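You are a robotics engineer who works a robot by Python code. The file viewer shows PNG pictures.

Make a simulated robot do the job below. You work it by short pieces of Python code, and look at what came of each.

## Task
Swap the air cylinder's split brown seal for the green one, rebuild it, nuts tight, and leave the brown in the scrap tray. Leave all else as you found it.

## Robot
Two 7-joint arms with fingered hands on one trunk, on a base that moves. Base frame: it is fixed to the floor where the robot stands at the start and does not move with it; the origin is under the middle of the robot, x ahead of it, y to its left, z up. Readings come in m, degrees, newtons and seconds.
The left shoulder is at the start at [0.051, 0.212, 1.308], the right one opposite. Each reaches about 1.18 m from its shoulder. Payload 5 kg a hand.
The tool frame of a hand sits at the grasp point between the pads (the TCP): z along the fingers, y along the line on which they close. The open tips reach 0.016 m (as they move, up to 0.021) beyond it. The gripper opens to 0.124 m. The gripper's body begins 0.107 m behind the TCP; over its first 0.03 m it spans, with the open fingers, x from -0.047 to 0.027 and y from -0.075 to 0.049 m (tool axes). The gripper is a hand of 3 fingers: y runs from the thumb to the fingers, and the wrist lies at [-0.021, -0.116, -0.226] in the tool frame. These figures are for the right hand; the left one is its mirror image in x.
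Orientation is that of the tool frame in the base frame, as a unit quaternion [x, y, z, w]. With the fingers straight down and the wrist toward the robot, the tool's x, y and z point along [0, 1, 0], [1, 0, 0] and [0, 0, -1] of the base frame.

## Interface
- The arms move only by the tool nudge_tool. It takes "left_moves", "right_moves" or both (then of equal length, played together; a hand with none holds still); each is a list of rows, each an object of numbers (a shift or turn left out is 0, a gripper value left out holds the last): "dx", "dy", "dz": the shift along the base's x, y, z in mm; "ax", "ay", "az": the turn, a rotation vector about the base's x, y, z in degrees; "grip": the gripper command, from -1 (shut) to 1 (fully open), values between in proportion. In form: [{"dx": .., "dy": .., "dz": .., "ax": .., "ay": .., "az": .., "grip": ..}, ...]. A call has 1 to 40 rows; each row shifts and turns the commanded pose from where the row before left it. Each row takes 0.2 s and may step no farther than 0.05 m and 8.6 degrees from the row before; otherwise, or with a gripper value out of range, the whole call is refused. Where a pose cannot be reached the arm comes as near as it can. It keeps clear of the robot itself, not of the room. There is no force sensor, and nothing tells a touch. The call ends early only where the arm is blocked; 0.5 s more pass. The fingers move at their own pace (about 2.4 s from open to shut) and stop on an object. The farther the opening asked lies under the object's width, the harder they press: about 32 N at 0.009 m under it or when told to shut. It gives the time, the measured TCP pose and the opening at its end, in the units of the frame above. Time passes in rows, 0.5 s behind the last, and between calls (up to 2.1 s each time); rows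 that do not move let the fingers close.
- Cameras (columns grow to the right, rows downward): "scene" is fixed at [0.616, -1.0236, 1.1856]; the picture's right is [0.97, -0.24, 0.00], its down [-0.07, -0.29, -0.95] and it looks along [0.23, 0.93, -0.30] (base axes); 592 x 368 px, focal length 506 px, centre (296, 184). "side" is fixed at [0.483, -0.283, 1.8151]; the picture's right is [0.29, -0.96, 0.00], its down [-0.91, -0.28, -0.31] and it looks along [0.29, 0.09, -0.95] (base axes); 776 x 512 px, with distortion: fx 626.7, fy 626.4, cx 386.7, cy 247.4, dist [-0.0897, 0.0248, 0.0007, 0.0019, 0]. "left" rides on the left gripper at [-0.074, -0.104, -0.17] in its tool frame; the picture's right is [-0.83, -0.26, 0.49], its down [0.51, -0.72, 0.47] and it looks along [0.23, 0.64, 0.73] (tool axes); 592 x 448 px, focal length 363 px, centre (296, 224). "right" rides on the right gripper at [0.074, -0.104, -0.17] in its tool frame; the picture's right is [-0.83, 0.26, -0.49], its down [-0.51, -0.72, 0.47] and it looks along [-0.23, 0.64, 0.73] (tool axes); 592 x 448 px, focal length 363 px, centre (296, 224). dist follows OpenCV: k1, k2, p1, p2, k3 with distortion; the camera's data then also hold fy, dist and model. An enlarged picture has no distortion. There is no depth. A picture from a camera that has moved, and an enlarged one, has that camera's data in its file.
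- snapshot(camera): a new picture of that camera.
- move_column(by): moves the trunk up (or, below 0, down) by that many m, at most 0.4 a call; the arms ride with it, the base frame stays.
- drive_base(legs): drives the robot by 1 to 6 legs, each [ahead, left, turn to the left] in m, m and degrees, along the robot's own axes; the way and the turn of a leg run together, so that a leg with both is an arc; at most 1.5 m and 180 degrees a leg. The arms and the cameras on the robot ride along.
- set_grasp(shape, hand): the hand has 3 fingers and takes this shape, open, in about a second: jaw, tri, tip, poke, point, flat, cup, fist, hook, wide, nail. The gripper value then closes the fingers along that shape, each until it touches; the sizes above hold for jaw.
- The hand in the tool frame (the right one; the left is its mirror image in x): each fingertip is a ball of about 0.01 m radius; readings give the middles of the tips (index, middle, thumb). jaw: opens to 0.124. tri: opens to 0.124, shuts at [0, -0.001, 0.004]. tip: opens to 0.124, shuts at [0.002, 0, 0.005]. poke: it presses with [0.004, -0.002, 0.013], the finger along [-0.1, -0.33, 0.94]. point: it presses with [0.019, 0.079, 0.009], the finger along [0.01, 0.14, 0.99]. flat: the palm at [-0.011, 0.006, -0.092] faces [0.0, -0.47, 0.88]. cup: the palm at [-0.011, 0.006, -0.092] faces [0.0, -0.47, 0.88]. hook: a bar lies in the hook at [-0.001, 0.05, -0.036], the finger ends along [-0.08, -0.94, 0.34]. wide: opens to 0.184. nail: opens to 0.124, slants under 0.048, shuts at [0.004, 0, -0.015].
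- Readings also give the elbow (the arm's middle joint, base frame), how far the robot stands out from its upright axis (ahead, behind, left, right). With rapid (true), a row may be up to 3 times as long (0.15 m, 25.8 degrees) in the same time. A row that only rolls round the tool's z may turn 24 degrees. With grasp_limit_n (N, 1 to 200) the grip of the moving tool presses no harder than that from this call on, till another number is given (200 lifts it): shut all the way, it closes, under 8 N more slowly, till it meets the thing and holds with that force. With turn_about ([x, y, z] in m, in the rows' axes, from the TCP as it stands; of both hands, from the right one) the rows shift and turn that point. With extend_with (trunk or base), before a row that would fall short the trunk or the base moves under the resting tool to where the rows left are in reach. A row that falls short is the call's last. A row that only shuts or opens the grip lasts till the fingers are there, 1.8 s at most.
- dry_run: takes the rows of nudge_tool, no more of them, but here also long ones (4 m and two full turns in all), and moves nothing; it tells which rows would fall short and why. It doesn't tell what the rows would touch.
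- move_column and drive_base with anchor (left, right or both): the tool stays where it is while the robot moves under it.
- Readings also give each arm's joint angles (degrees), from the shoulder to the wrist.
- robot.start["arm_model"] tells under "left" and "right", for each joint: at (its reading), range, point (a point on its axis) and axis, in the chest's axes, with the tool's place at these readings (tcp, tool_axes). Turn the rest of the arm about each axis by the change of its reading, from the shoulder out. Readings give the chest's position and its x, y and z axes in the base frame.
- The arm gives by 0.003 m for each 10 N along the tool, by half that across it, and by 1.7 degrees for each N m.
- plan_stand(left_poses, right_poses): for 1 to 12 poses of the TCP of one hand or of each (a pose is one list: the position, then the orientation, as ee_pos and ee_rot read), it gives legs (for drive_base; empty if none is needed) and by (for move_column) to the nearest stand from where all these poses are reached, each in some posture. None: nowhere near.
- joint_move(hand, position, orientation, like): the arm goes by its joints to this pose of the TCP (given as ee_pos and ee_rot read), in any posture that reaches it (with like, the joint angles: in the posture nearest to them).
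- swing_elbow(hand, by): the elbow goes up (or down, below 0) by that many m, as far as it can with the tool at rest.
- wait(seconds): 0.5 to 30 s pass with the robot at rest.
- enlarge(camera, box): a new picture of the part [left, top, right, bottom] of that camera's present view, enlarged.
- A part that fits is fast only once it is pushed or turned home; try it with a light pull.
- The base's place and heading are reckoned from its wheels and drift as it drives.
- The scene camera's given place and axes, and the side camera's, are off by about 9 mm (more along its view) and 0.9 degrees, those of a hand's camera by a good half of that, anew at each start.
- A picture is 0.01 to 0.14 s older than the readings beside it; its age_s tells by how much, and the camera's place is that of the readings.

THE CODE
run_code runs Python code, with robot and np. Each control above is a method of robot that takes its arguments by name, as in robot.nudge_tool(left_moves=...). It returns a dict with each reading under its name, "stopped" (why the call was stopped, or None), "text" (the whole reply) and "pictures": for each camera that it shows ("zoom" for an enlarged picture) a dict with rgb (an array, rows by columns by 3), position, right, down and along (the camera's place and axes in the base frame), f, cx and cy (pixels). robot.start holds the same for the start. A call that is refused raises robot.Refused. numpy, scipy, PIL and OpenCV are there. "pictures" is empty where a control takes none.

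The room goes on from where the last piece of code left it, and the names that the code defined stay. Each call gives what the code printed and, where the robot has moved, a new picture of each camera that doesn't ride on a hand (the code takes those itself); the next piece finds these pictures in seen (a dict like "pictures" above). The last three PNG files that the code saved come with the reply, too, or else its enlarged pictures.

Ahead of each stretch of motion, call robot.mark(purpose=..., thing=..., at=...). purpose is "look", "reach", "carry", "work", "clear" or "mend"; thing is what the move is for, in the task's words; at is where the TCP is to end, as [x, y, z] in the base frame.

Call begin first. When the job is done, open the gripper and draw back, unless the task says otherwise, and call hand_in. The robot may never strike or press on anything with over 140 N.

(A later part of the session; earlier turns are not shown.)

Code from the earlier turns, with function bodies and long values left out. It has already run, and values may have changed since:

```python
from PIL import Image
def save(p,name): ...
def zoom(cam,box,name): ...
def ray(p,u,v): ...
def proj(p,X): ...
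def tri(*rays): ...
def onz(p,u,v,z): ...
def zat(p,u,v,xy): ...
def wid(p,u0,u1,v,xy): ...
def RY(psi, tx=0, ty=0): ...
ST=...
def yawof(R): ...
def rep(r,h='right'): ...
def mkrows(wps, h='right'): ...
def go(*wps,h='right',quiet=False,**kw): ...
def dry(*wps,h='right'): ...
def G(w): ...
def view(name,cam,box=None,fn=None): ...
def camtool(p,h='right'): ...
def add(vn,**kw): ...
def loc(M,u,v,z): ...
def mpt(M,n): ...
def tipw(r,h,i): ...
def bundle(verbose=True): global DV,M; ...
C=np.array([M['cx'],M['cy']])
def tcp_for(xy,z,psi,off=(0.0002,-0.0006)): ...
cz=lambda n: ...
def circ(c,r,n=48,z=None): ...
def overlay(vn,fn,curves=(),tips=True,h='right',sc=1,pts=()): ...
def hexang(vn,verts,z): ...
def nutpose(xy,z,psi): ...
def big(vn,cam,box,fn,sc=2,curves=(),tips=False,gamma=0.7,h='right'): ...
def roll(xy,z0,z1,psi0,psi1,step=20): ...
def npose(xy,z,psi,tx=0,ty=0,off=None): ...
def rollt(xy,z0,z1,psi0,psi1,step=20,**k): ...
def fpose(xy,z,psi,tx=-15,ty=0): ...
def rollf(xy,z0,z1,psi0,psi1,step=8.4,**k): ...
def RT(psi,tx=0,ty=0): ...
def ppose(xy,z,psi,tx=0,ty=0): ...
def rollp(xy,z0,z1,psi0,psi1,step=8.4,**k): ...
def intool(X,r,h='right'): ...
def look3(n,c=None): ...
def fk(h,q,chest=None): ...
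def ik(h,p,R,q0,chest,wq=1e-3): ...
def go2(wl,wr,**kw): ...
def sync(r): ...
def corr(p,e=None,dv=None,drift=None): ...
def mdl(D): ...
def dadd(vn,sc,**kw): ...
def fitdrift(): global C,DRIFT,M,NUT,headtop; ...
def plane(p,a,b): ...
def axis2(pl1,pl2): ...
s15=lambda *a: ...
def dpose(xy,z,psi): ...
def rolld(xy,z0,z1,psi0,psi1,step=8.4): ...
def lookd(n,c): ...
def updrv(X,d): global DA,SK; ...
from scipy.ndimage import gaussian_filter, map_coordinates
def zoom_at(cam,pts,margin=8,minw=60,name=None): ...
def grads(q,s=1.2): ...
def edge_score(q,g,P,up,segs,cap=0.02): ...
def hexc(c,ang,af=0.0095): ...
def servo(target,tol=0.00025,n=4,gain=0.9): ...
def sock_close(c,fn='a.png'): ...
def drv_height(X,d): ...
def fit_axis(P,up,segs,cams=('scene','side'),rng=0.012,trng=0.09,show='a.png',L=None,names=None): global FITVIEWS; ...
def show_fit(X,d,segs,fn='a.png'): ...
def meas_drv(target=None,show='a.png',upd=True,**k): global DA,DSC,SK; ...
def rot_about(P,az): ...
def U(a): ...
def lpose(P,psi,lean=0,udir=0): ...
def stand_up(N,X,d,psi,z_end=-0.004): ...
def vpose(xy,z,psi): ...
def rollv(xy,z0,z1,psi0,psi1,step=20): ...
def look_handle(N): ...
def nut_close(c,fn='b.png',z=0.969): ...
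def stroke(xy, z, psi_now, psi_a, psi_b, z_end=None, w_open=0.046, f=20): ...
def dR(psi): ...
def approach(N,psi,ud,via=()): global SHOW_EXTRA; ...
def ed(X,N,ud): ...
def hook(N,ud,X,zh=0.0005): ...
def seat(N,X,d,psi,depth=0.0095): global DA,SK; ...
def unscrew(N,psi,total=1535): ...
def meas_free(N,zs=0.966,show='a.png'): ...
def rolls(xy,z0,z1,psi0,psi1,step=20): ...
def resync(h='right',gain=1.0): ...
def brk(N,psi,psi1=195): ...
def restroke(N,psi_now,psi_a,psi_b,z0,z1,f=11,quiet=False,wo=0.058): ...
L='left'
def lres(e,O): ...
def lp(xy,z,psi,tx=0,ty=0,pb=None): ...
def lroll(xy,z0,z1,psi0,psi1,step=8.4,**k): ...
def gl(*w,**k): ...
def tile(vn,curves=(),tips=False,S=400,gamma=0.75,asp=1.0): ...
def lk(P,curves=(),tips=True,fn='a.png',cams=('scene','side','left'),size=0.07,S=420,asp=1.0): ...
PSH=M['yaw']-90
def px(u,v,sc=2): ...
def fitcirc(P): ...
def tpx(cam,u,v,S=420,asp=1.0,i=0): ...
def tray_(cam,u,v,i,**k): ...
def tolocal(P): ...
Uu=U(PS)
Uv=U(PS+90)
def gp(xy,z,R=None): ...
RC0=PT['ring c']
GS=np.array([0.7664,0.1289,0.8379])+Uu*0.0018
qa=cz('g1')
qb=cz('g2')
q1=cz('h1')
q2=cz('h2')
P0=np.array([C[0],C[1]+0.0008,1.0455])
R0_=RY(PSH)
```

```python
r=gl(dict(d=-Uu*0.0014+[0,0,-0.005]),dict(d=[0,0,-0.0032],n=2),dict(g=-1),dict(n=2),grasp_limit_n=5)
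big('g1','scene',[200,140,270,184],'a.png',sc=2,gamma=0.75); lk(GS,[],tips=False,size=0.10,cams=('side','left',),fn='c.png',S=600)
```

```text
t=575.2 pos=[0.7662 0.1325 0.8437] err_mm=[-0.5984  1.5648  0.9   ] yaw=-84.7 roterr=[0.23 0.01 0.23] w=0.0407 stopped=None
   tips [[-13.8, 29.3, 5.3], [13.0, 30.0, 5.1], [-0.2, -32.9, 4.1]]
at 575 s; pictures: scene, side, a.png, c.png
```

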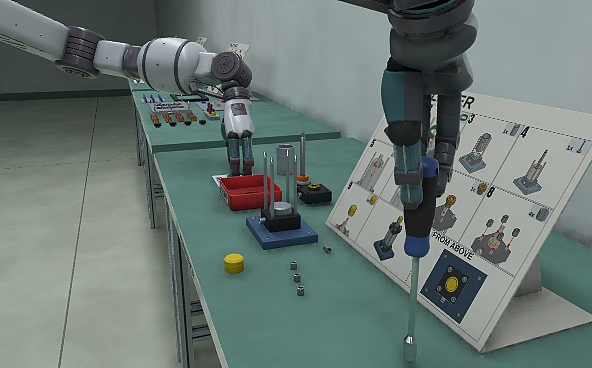

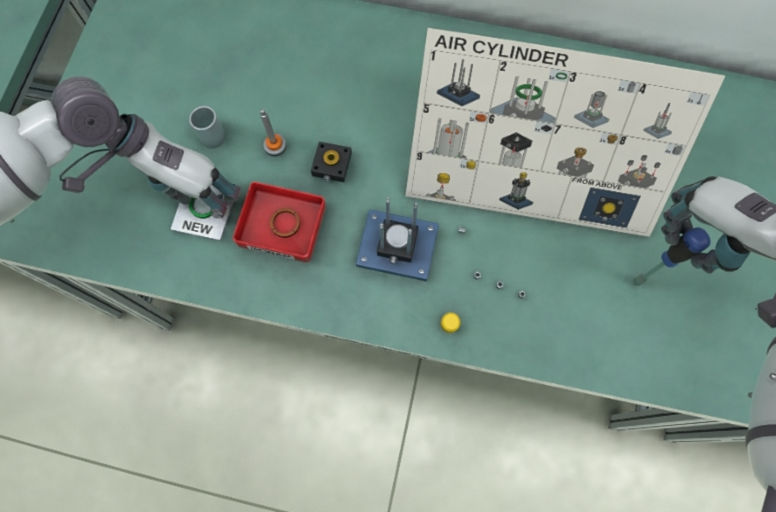

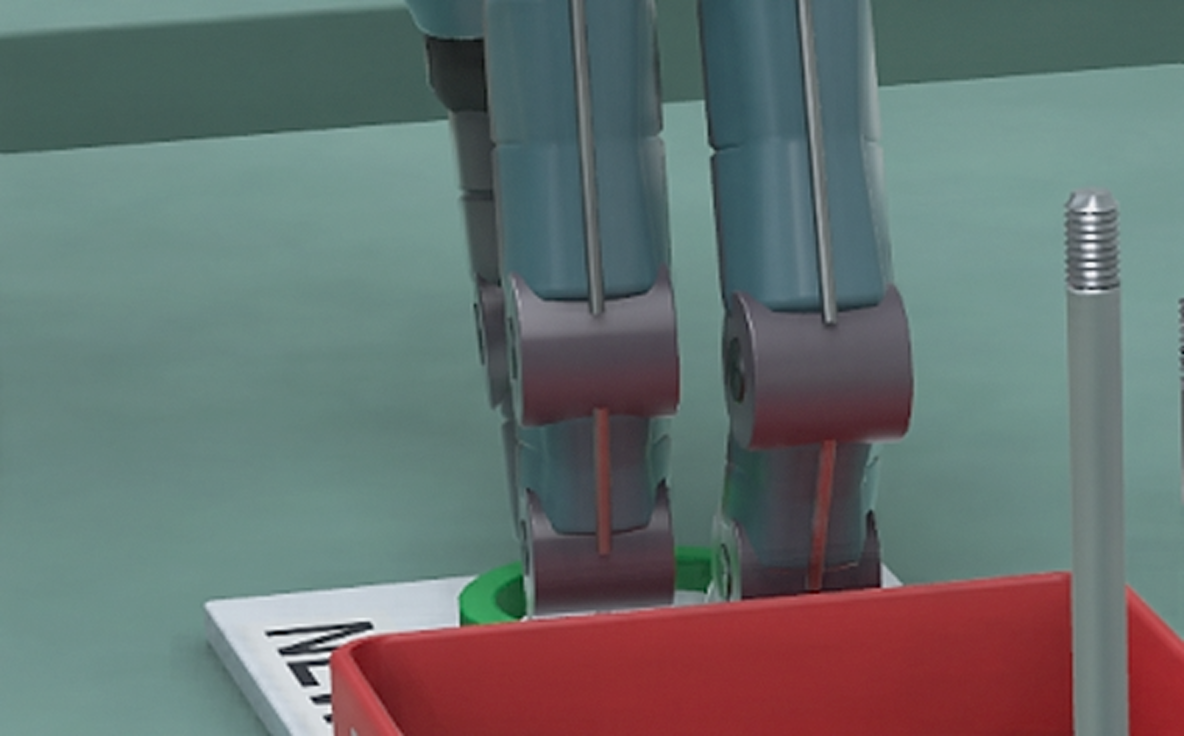

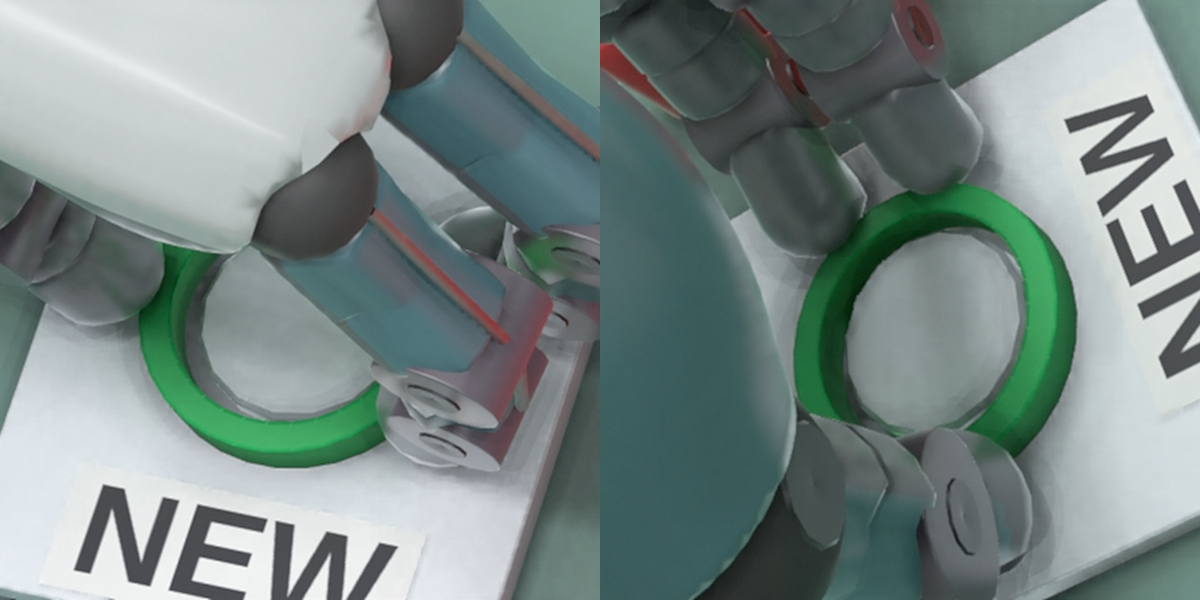

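```python
r=gl(dict(g=G(0.050)),dict(d=[0,0,-0.0022],n=2),dict(g=-1),dict(n=2),grasp_limit_n=5)
big('g1','scene',[200,140,270,184],'a.png',sc=2,gamma=0.75); lk(GS,[],tips=False,size=0.10,cams=('side','left',),fn='c.png',S=600)
```

```text
t=577.6 pos=[0.7677 0.131  0.8418] err_mm=[0.9016 0.0648 1.2   ] yaw=-84.7 roterr=[0.11 0.12 0.23] w=0.0433 stopped=None
   tips [[-11.7, 29.4, 5.1], [13.0, 30.0, 5.1], [0.3, -33.1, 3.3]]
at 578 s; pictures: scene, side, a.png, c.png
```

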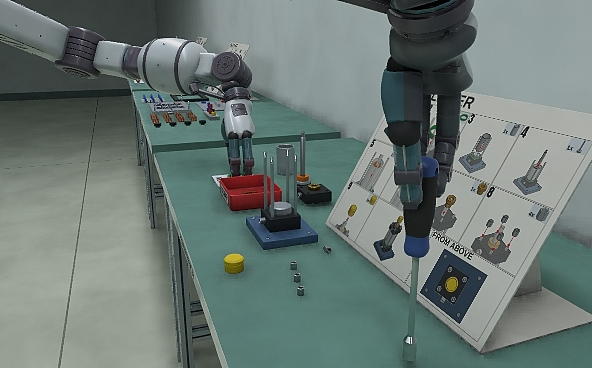

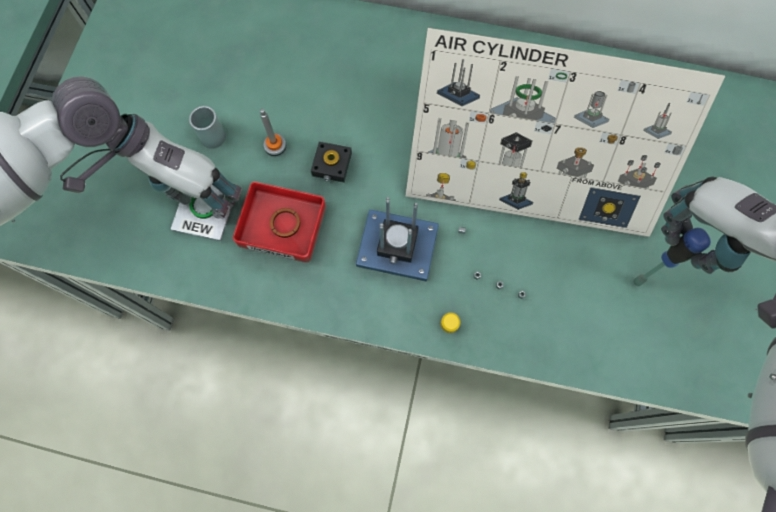

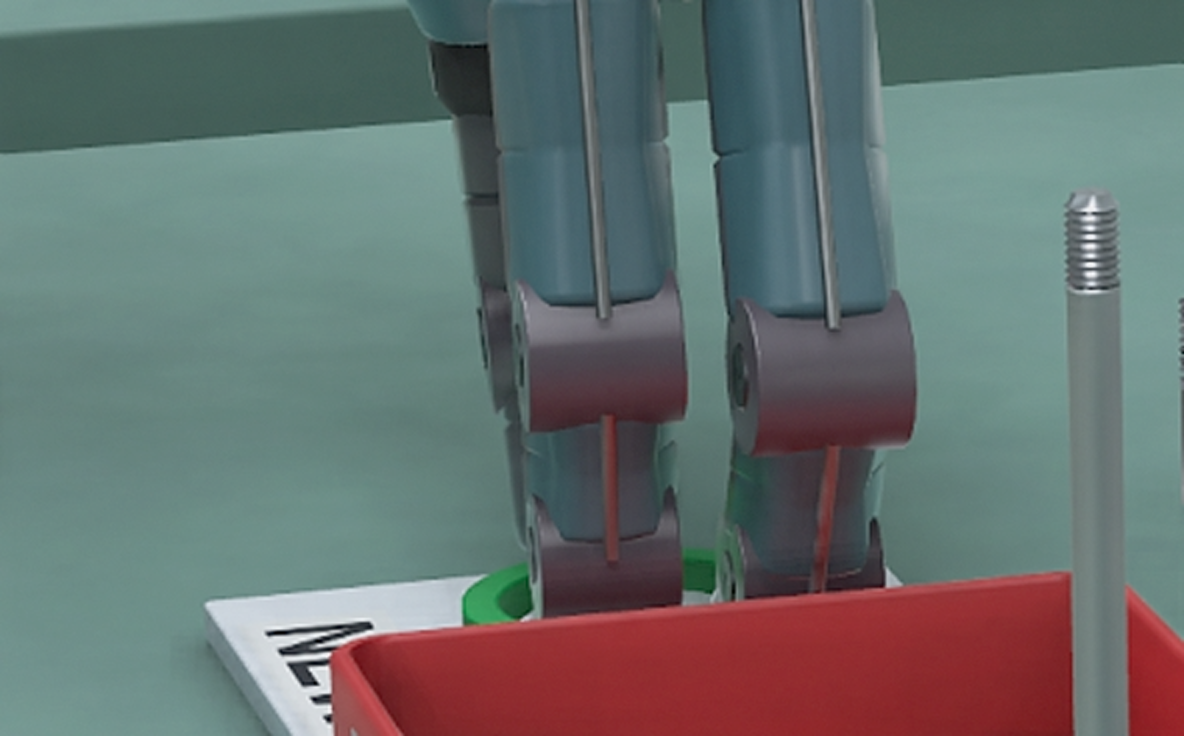

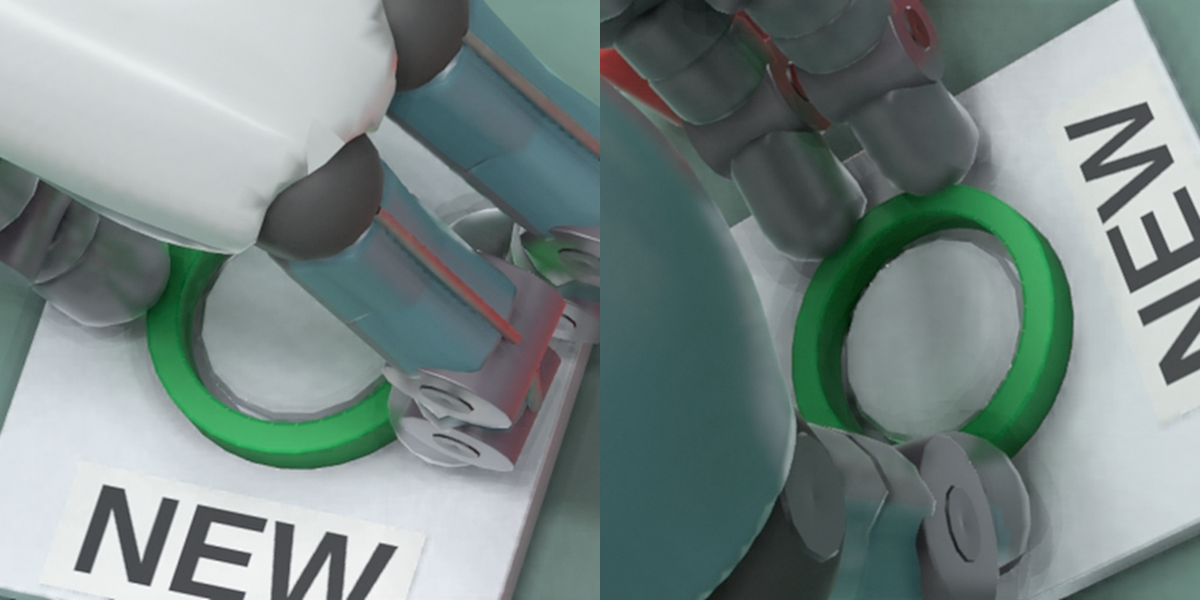

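```python
robot.mark(purpose='carry',thing='green seal',at=[C[0],C[1],0.90])
r=gl(dict(d=[0,0,0.004],n=3),dict(d=[0,0,0.016],n=3))
big('g1','scene',[200,140,270,184],'a.png',sc=2,gamma=0.75); lk(GS+[0,0,0.018],[],tips=False,size=0.10,cams=('side','left',),fn='c.png',S=600)
```

```text
t=579.3 pos=[0.7673 0.1322 0.8606] err_mm=[0.5016 1.2648 0.    ] yaw=-84.7 roterr=[0.23 0.01 0.23] w=0.0283 stopped=None
   tips [[-12.6, 23.3, 5.4], [12.7, 23.4, 4.5], [-1.4, -24.7, 4.4]]
at 580 s; pictures: scene, side, a.png, c.png
```

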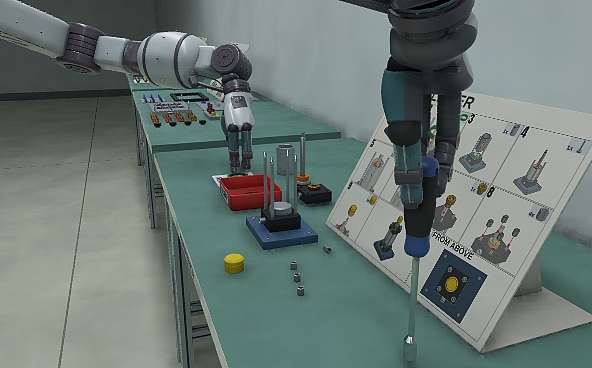

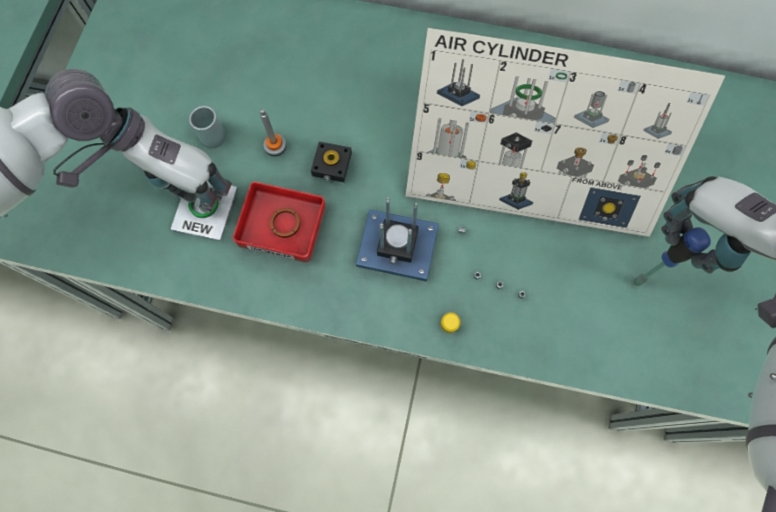

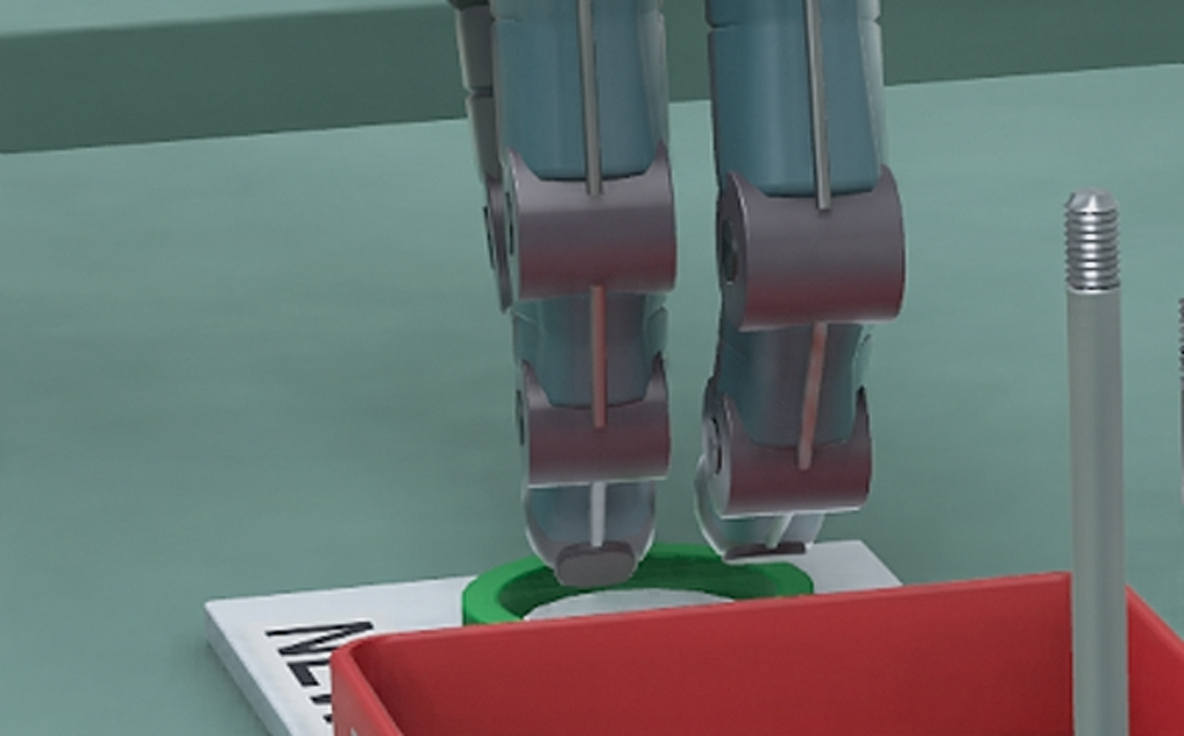

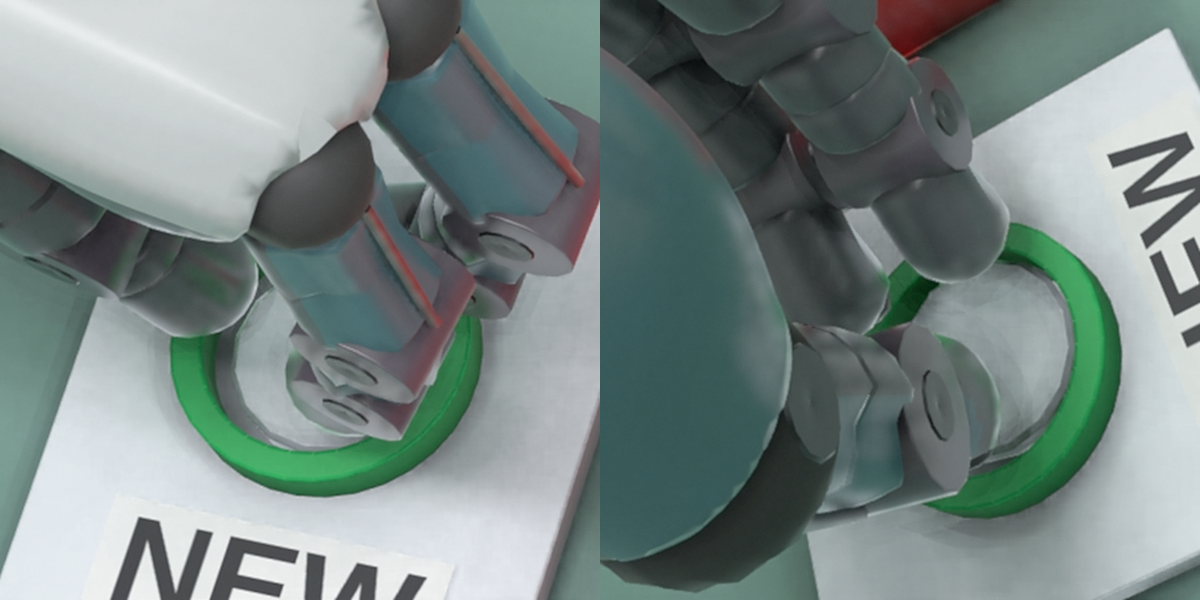

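```python
GS=np.array([0.7668,0.1291,0.8379])
robot.mark(purpose='mend',thing='green seal',at=[GS[0],GS[1],0.83])
r=gl(dict(p=[GS[0],GS[1],0.885],R=RY(-70),g=G(0.06)),dict(p=[GS[0],GS[1],0.89],R=RY(-4),w=22,g=1),quiet=True)
r=robot.set_grasp(shape='nail',hand='left'); ST[L]['g']=1
r=gl(dict(p=[GS[0],GS[1],0.872],g=G(0.054),n=7),dict(n=2))
big('g1','scene',[185,115,285,177],'a.png',sc=2,gamma=0.75); lk(GS+[0,0,0.03],[],tips=True,size=0.14,cams=('side','left',),fn='c.png',S=600)
```

```text
t=584.9 pos=[0.7679 0.1301 0.8712] err_mm=[ 1.1  1.  -0.8] yaw=-4.0 roterr=[0.17 0.32 0.03] w=0.0543 stopped=None
   tips [[-2.6, 35.6, -9.7], [13.6, -3.9, -55.8], [-1.8, -37.4, -10.3]]
at 585 s; pictures: scene, side, a.png, c.png
```

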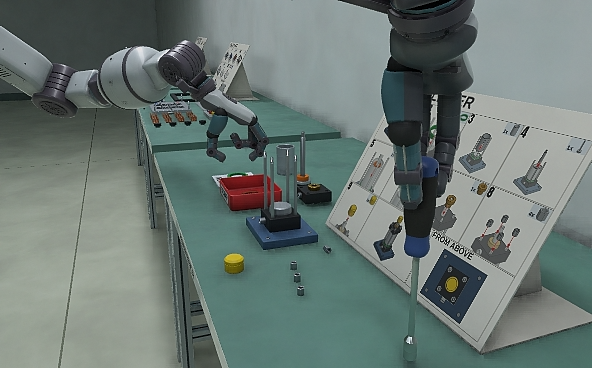

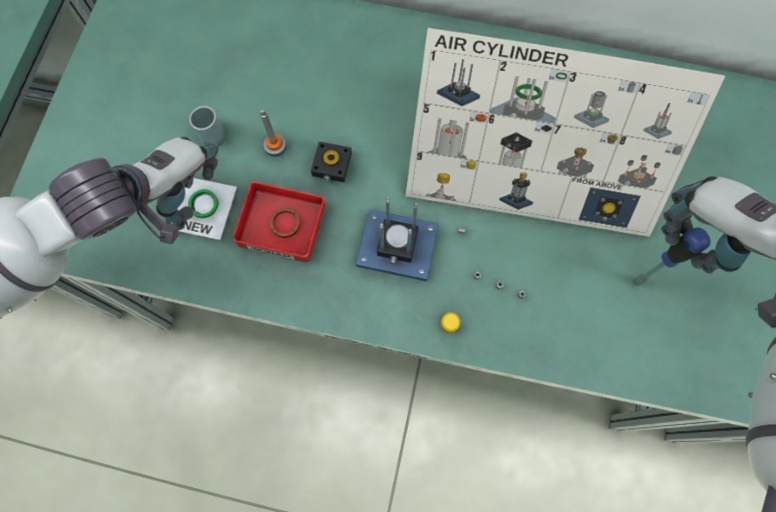

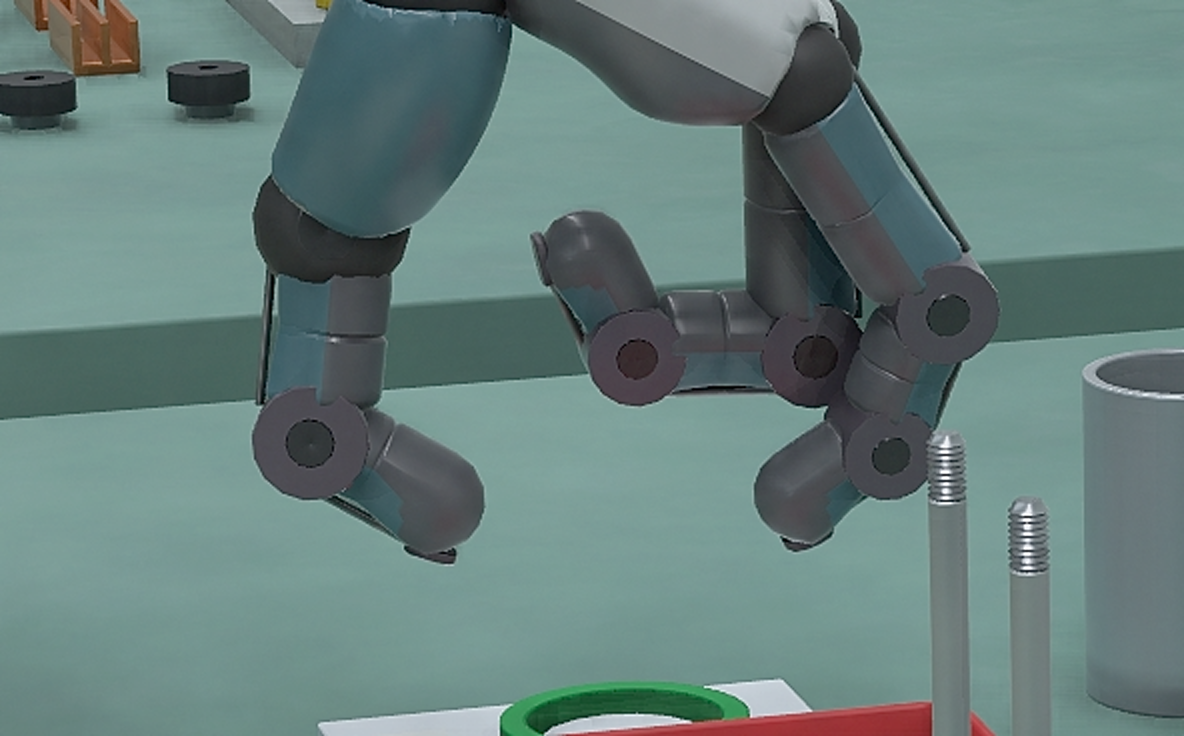

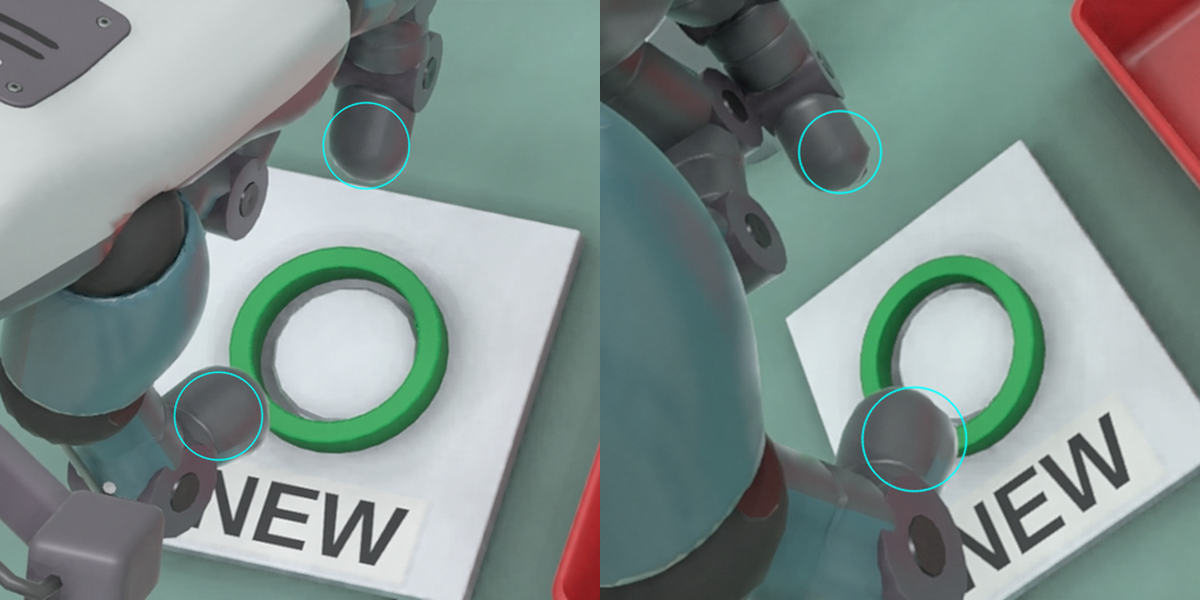

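```python
r=gl(dict(p=[GS[0]+0.0005,GS[1]+0.001,0.848],g=G(0.046),n=4))
big('g1','scene',[200,140,270,184],'a.png',sc=2,gamma=0.75); big('g2','side',[155,160,255,243],'b.png',sc=2,gamma=0.85)
```

```text
t=586.2 pos=[0.7691 0.1305 0.8461] err_mm=[ 1.8  0.4 -1.9] yaw=-4.0 roterr=[0.17 0.32 0.03] w=0.0465 stopped=None
   tips [[-3.2, 31.6, -13.9], [12.4, -5.2, -58.7], [-2.1, -33.6, -15.6]]
at 586 s; pictures: scene, side, a.png, b.png
```

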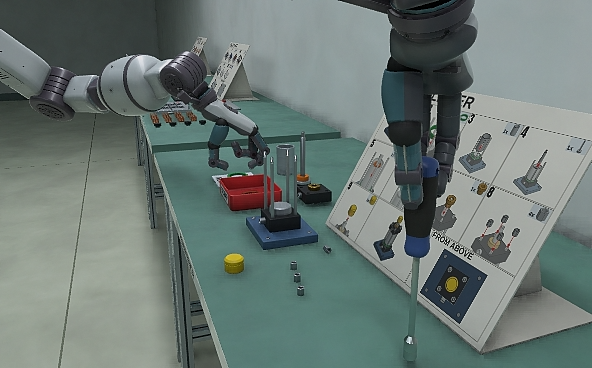

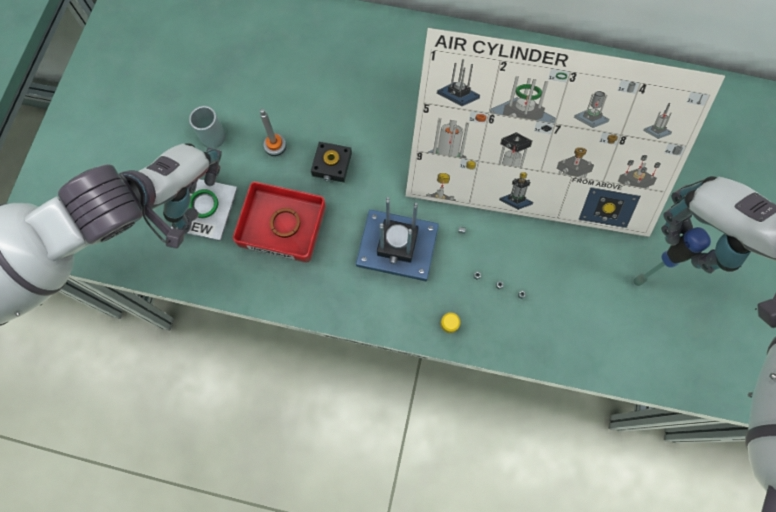

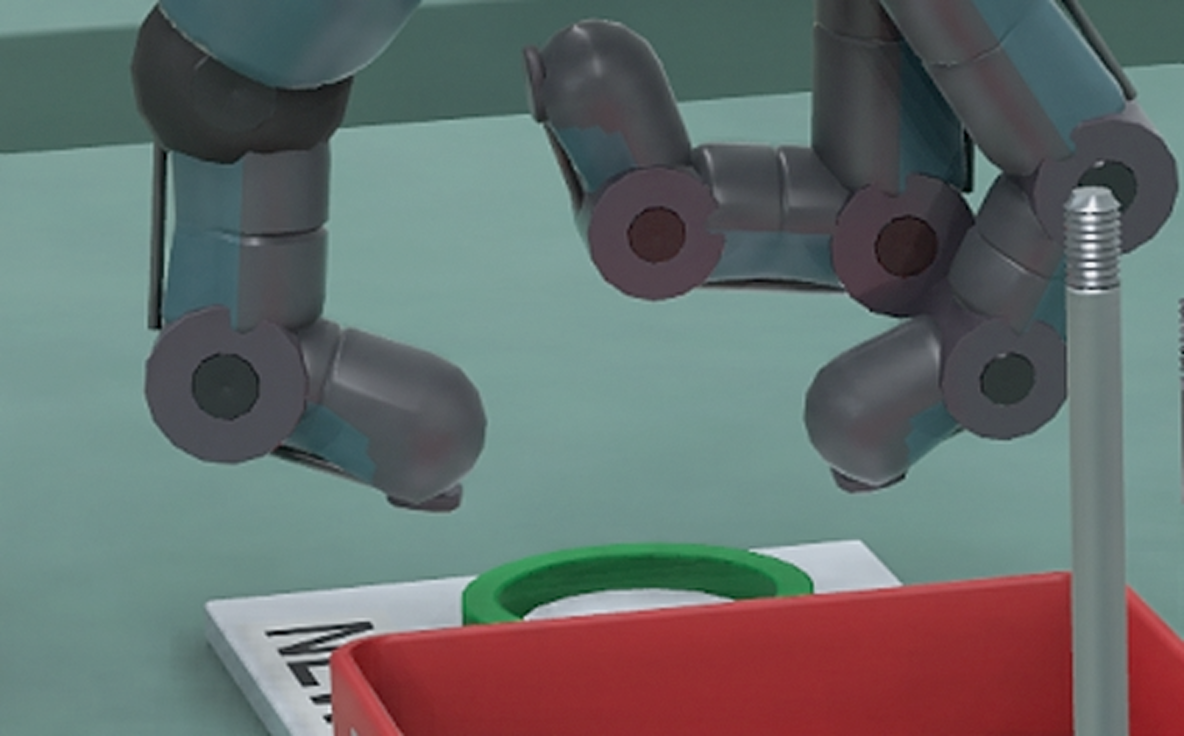

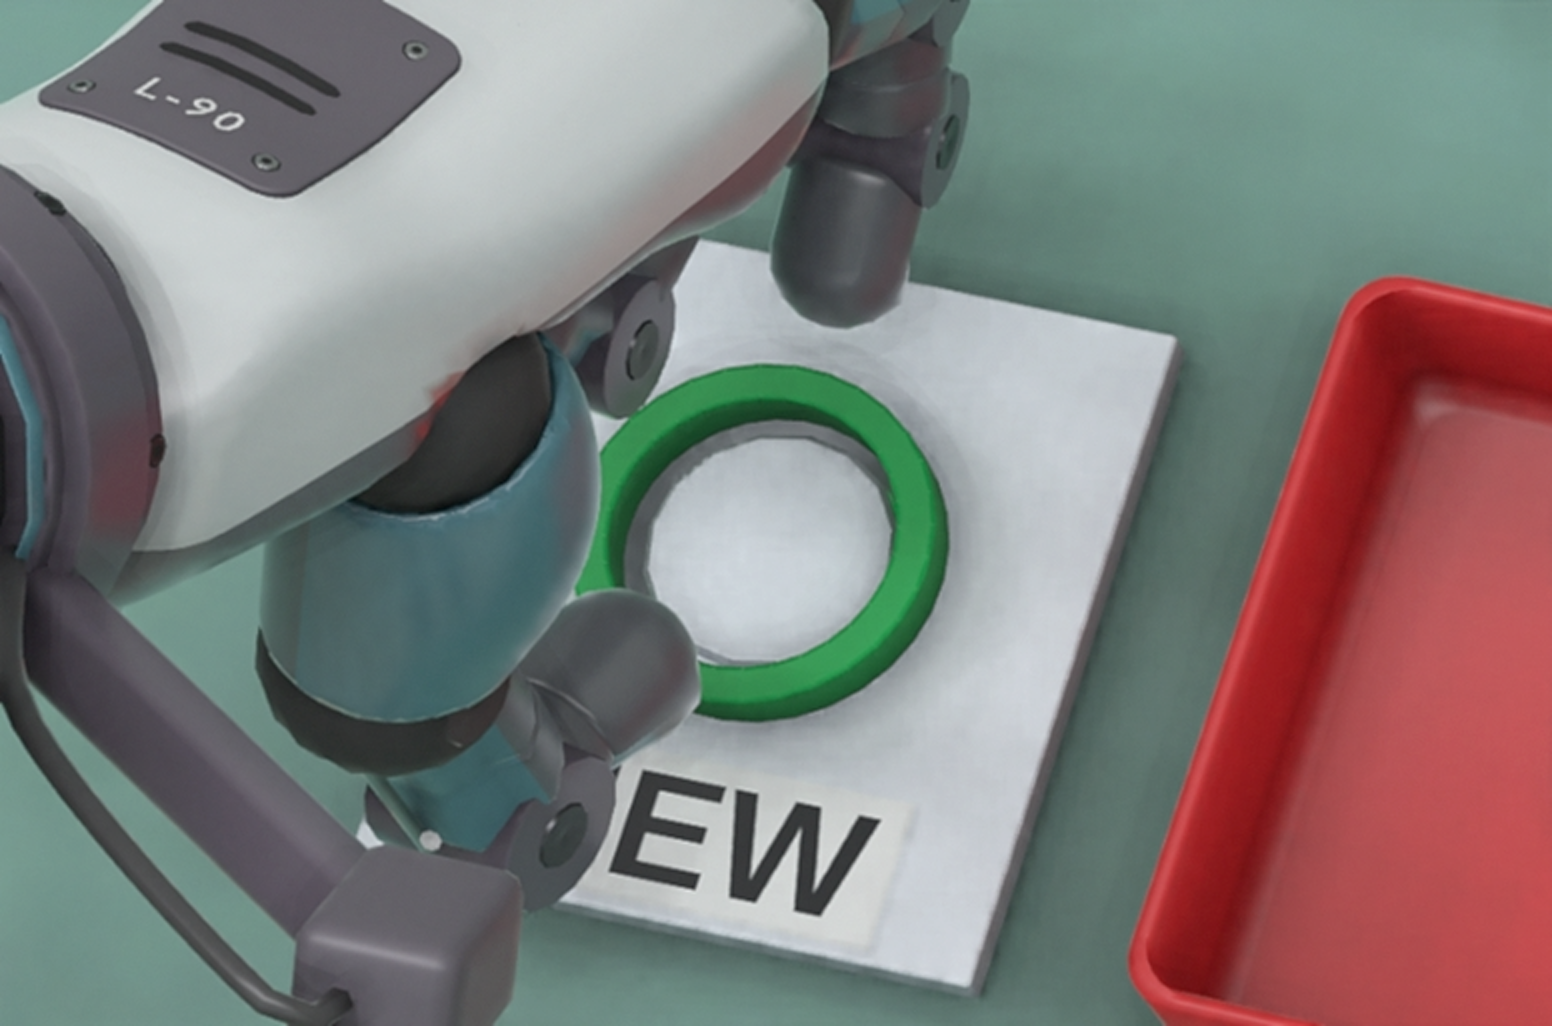

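```python
qa=cz('g1'); qb=cz('g2'); RC0=onz(qb,*px(759,534),0.8379); print(RC0); PT={}
for nm,a,b in [('thIP',(225,386),(561,835)),('ixDIP',(1007,377),(947,143)),('thumb',(418,425),(627,662)),('index',(865,418),(838,262))]:
    X,e=tri(ray(qa,*px(*a)),ray(qb,*px(*b))); d=X-RC0; PT[nm]=X; print(nm,X,(np.array([d@U(-4),d@U(86),d[2]])*1000).round(1),e,(ST[L]['R'].inv().apply(X-ST[L]['p'])*1000).round(1))
for nm,a,k in [('th nail',(462,497),'thumb'),('ix nail',(832,478),'index')]:
    o,dd=ray(qa,*px(*a)); t=((PT[k]-o)@U(86))/(dd@U(86)); X=o+t*dd; d=X-RC0; print(nm,(np.array([d@U(-4),d@U(86),d[2]])*1000).round(1))
```

```text
[0.7676 0.13   0.8379]
thIP [0.7091 0.1227 0.8745] [-57.9 -11.4  36.6] [0.6, 0.6] [-11.4 -57.6 -26.5]
ixDIP [0.8182 0.1134 0.8712] [ 51.6 -13.   33.3] [0.5, 0.5] [-13.1  51.9 -23.2]
thumb [0.7364 0.1278 0.8657] [-31.   -4.4  27.8] [0.8, 0.8] [ -4.5 -30.7 -17.7]
index [0.7996 0.1241 0.8636] [32.3 -3.7 25.7] [0.7, 0.7] [ -3.7  32.6 -15.6]
th nail [-26.   -4.4  16.8]
ix nail [26.7 -3.7 16.8]
at 586 s; pictures: none, as the robot has not moved
```

```python
r=gl(dict(d=U(86)*0.0027-U(-4)*0.0003+[0,0,-0.012],g=G(0.0495),n=3),dict(d=[0,0,-0.0085],n=3),dict(g=-1),dict(n=1),grasp_limit_n=5)
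big('g1','scene',[200,145,270,189],'a.png',sc=2,gamma=0.75)
robot.mark(purpose='carry',thing='green seal',at=[0.894,0.169,0.895])
r=gl(dict(d=[0,0,0.003],n=4),dict(d=[0,0,0.015],n=3))
big('g3','scene',[200,140,270,184],'b.png',sc=2,gamma=0.75)
```

```text
t=589.0 pos=[0.7685 0.1333 0.8266] err_mm=[ 1.3109  0.4857 -0.9   ] yaw=-4.0 roterr=[0.17 0.32 0.03] w=0.0422 stopped=None
   tips [[-3.0, 31.4, -14.4], [12.9, -4.8, -64.9], [-2.3, -32.9, -15.7]]
t=590.8 pos=[0.766  0.1333 0.8447] err_mm=[-1.1891  0.4857 -0.8   ] yaw=-4.0 roterr=[0.09 0.24 0.03] w=0.0422 stopped=None
   tips [[-3.0, 31.4, -14.4], [13.2, -4.1, -67.7], [-2.3, -32.9, -15.7]]
at 591 s; pictures: scene, side, a.png, b.png
```

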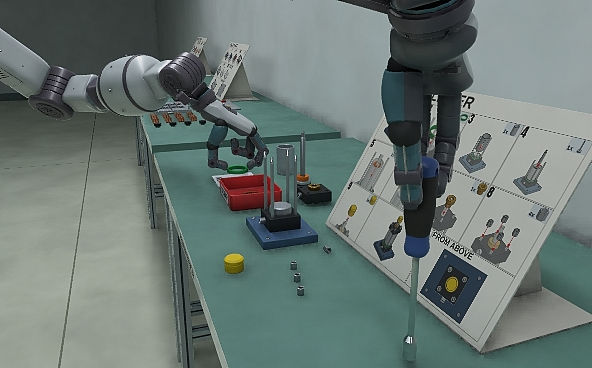

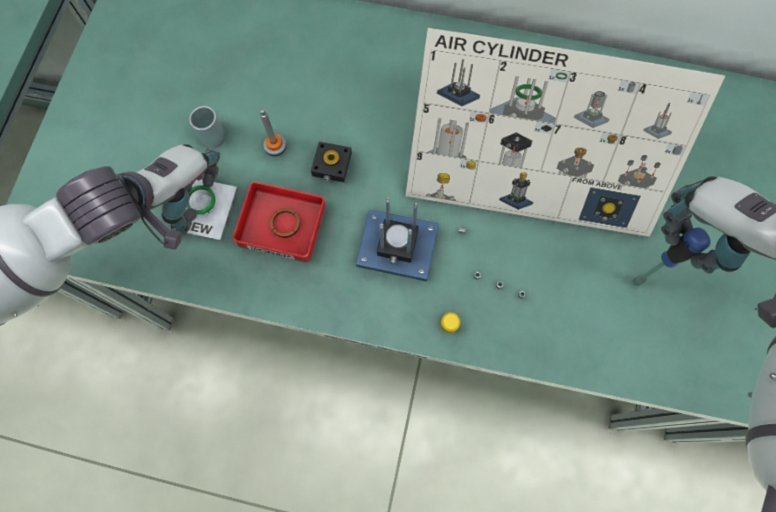

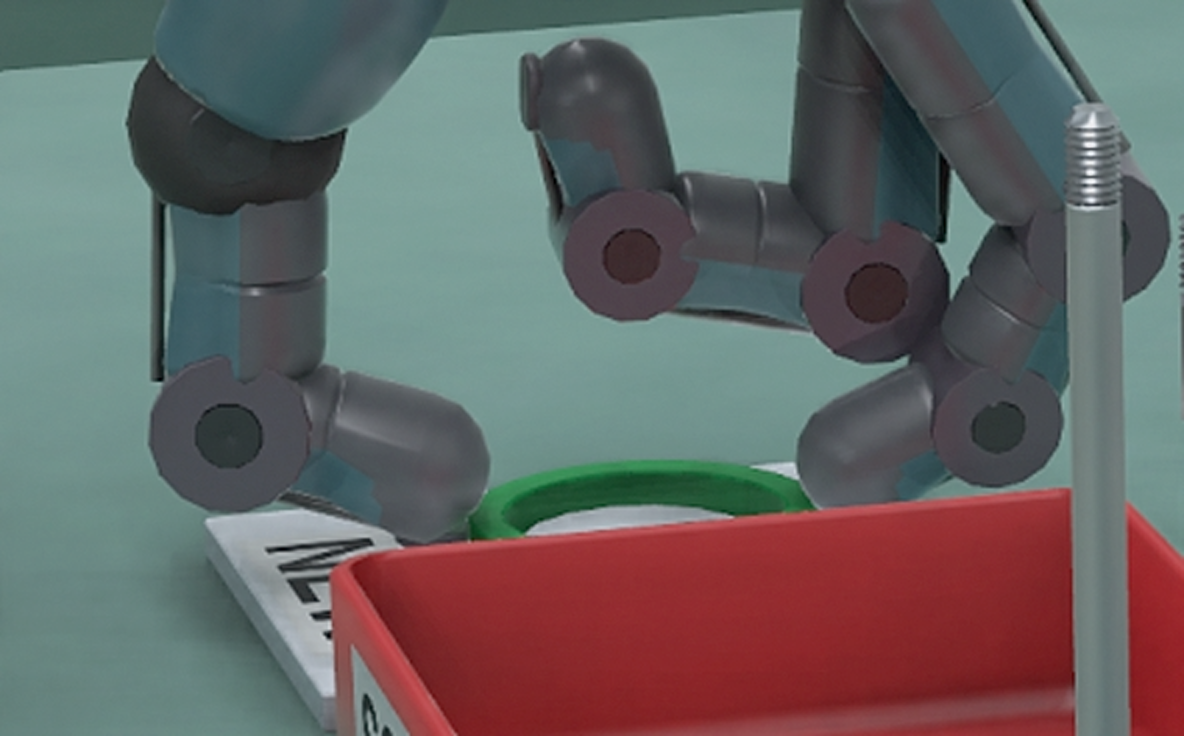

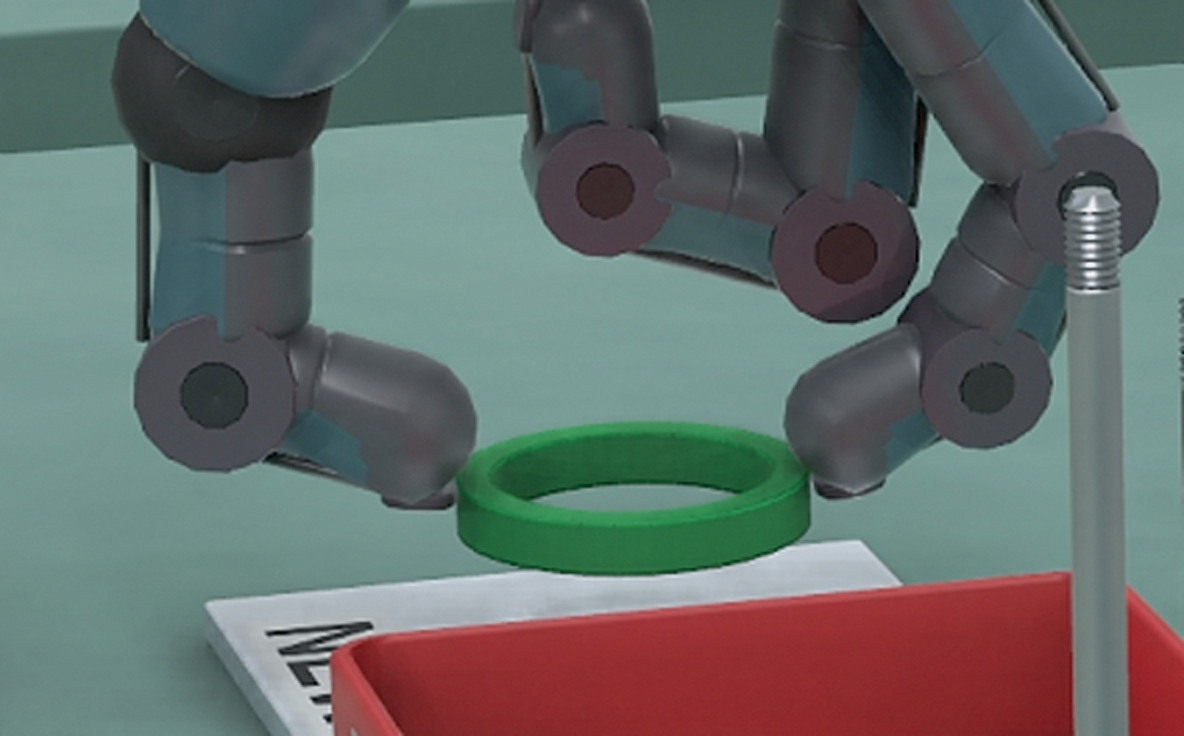

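```python
def fit_circle3(P0,r,cams=('scene','side'),rng=0.004,size=0.08,show='a.png',arcs=None,names=None,zr=None):
    # edge fit of a level circle of radius r near P0 in the fixed cameras
    P0=np.array(P0,float); qs=[]
    for j,cam in enumerate(cams):
        pos={'scene':np.array([0.616,-1.0236,1.1856]),'side':np.array([0.483,-0.283,1.815])}[cam]; f={'scene':506,'side':627}[cam]; W,H={'scene':(592,368),'side':(776,512)}[cam]
        vn=names[j] if names else zoom_at(cam,[P0],margin=1,minw=size*f/np.linalg.norm(P0-pos)*W/H,name='k_'+cam); q=cz(vn); qs.append((q,grads(q),vn))
    rs=np.atleast_1d(r)
    def score(P):
        s=0
        for q,g,_ in qs:
            for rr in rs:
                pts=circ(P,rr,90); uv=proj(q,pts); t=np.gradient(uv,axis=0); t/=np.linalg.norm(t,axis=1)[:,None]; co=[uv[:,1],uv[:,0]]
                m=np.sqrt(sum((map_coordinates(g[0][k],co,order=1)*t[:,1]-map_coordinates(g[1][k],co,order=1)*t[:,0])**2 for k in range(3))); s+=np.mean(np.sqrt(np.minimum(m,.06)/.02))
        return s
    best=P0
    for st,n in((rng/4,4),(rng/12,3),(rng/36,3)):
        c=[best+st*np.array([i,j,k]) for i in range(-n,n+1) for j in range(-n,n+1) for k in range(-n,n+1)]; best=c[int(np.argmax([score(p) for p in c]))]
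    if show: Image.fromarray(np.hstack([tile(vn,[circ(best,rr) for rr in rs],S=450) for _,_,vn in qs])).save(show)
    return best,round(score(best),2)
BT,s=fit_circle3([0.8935,0.1685,0.8935],[0.0226,0.0201],show='b.png'); print(BT,s)
cur=ST[L]['p'].copy(); RGc,s=fit_circle3(cur+[0,-0.003,0.0102],[0.0252,0.0200],show='c.png'); print(RGc,s,(RGc-cur)*1000)
```

```text
[0.8946 0.1687 0.8931] 5.81
[0.7671 0.1309 0.8559] 4.7 [-0.1111 -1.8889 10.4222]
at 591 s; pictures: b.png, c.png
```

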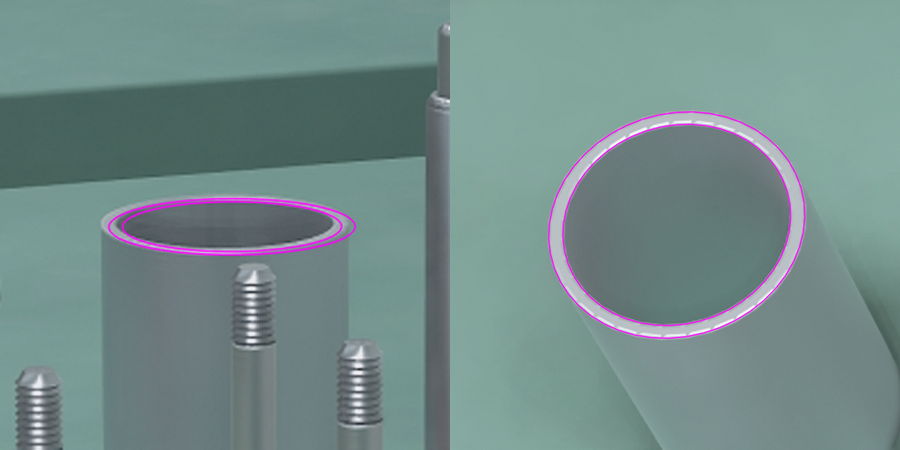

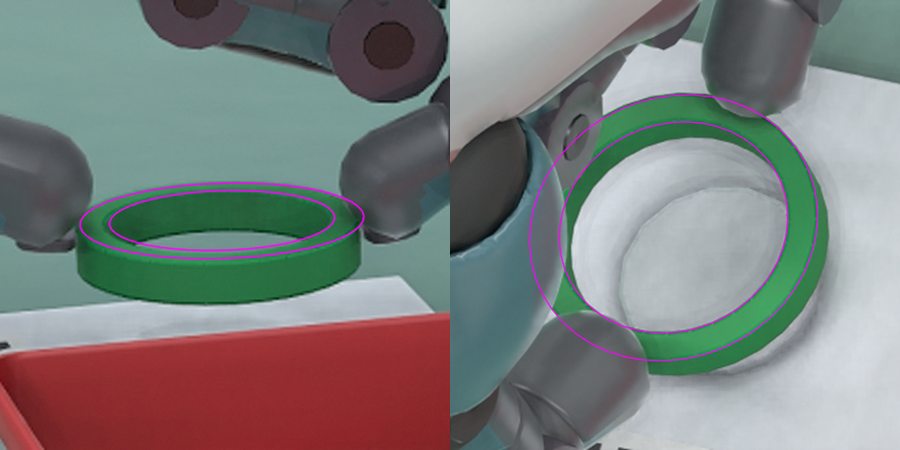

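```python
BT=np.array([0.8941,0.1687,0.8933]); RO=np.array([-0.0005,-0.0019,0.0104])
tg=BT+[0,0,0.0078]-RO
r=gl(dict(p=[0.785,0.14,0.895],v=22),dict(p=[0.86,0.163,0.912],v=26),dict(p=tg+[0,0,0.012],n=2),dict(p=tg+[0,0,0.003],n=2))
lk(BT+[0,0,0.008],[circ(BT+[0,0,0.0108],0.0253)],tips=False,size=0.085,S=450)
```

```text
t=593.4 pos=[0.8953 0.1722 0.8925] err_mm=[ 0.7  1.6 -1.2] yaw=-4.0 roterr=[0.17 0.32 0.03] w=0.0422 stopped=None
   tips [[-3.0, 31.4, -14.4], [13.2, -4.1, -67.7], [-2.3, -32.9, -15.7]]
at 593 s; pictures: scene, side, a.png
```

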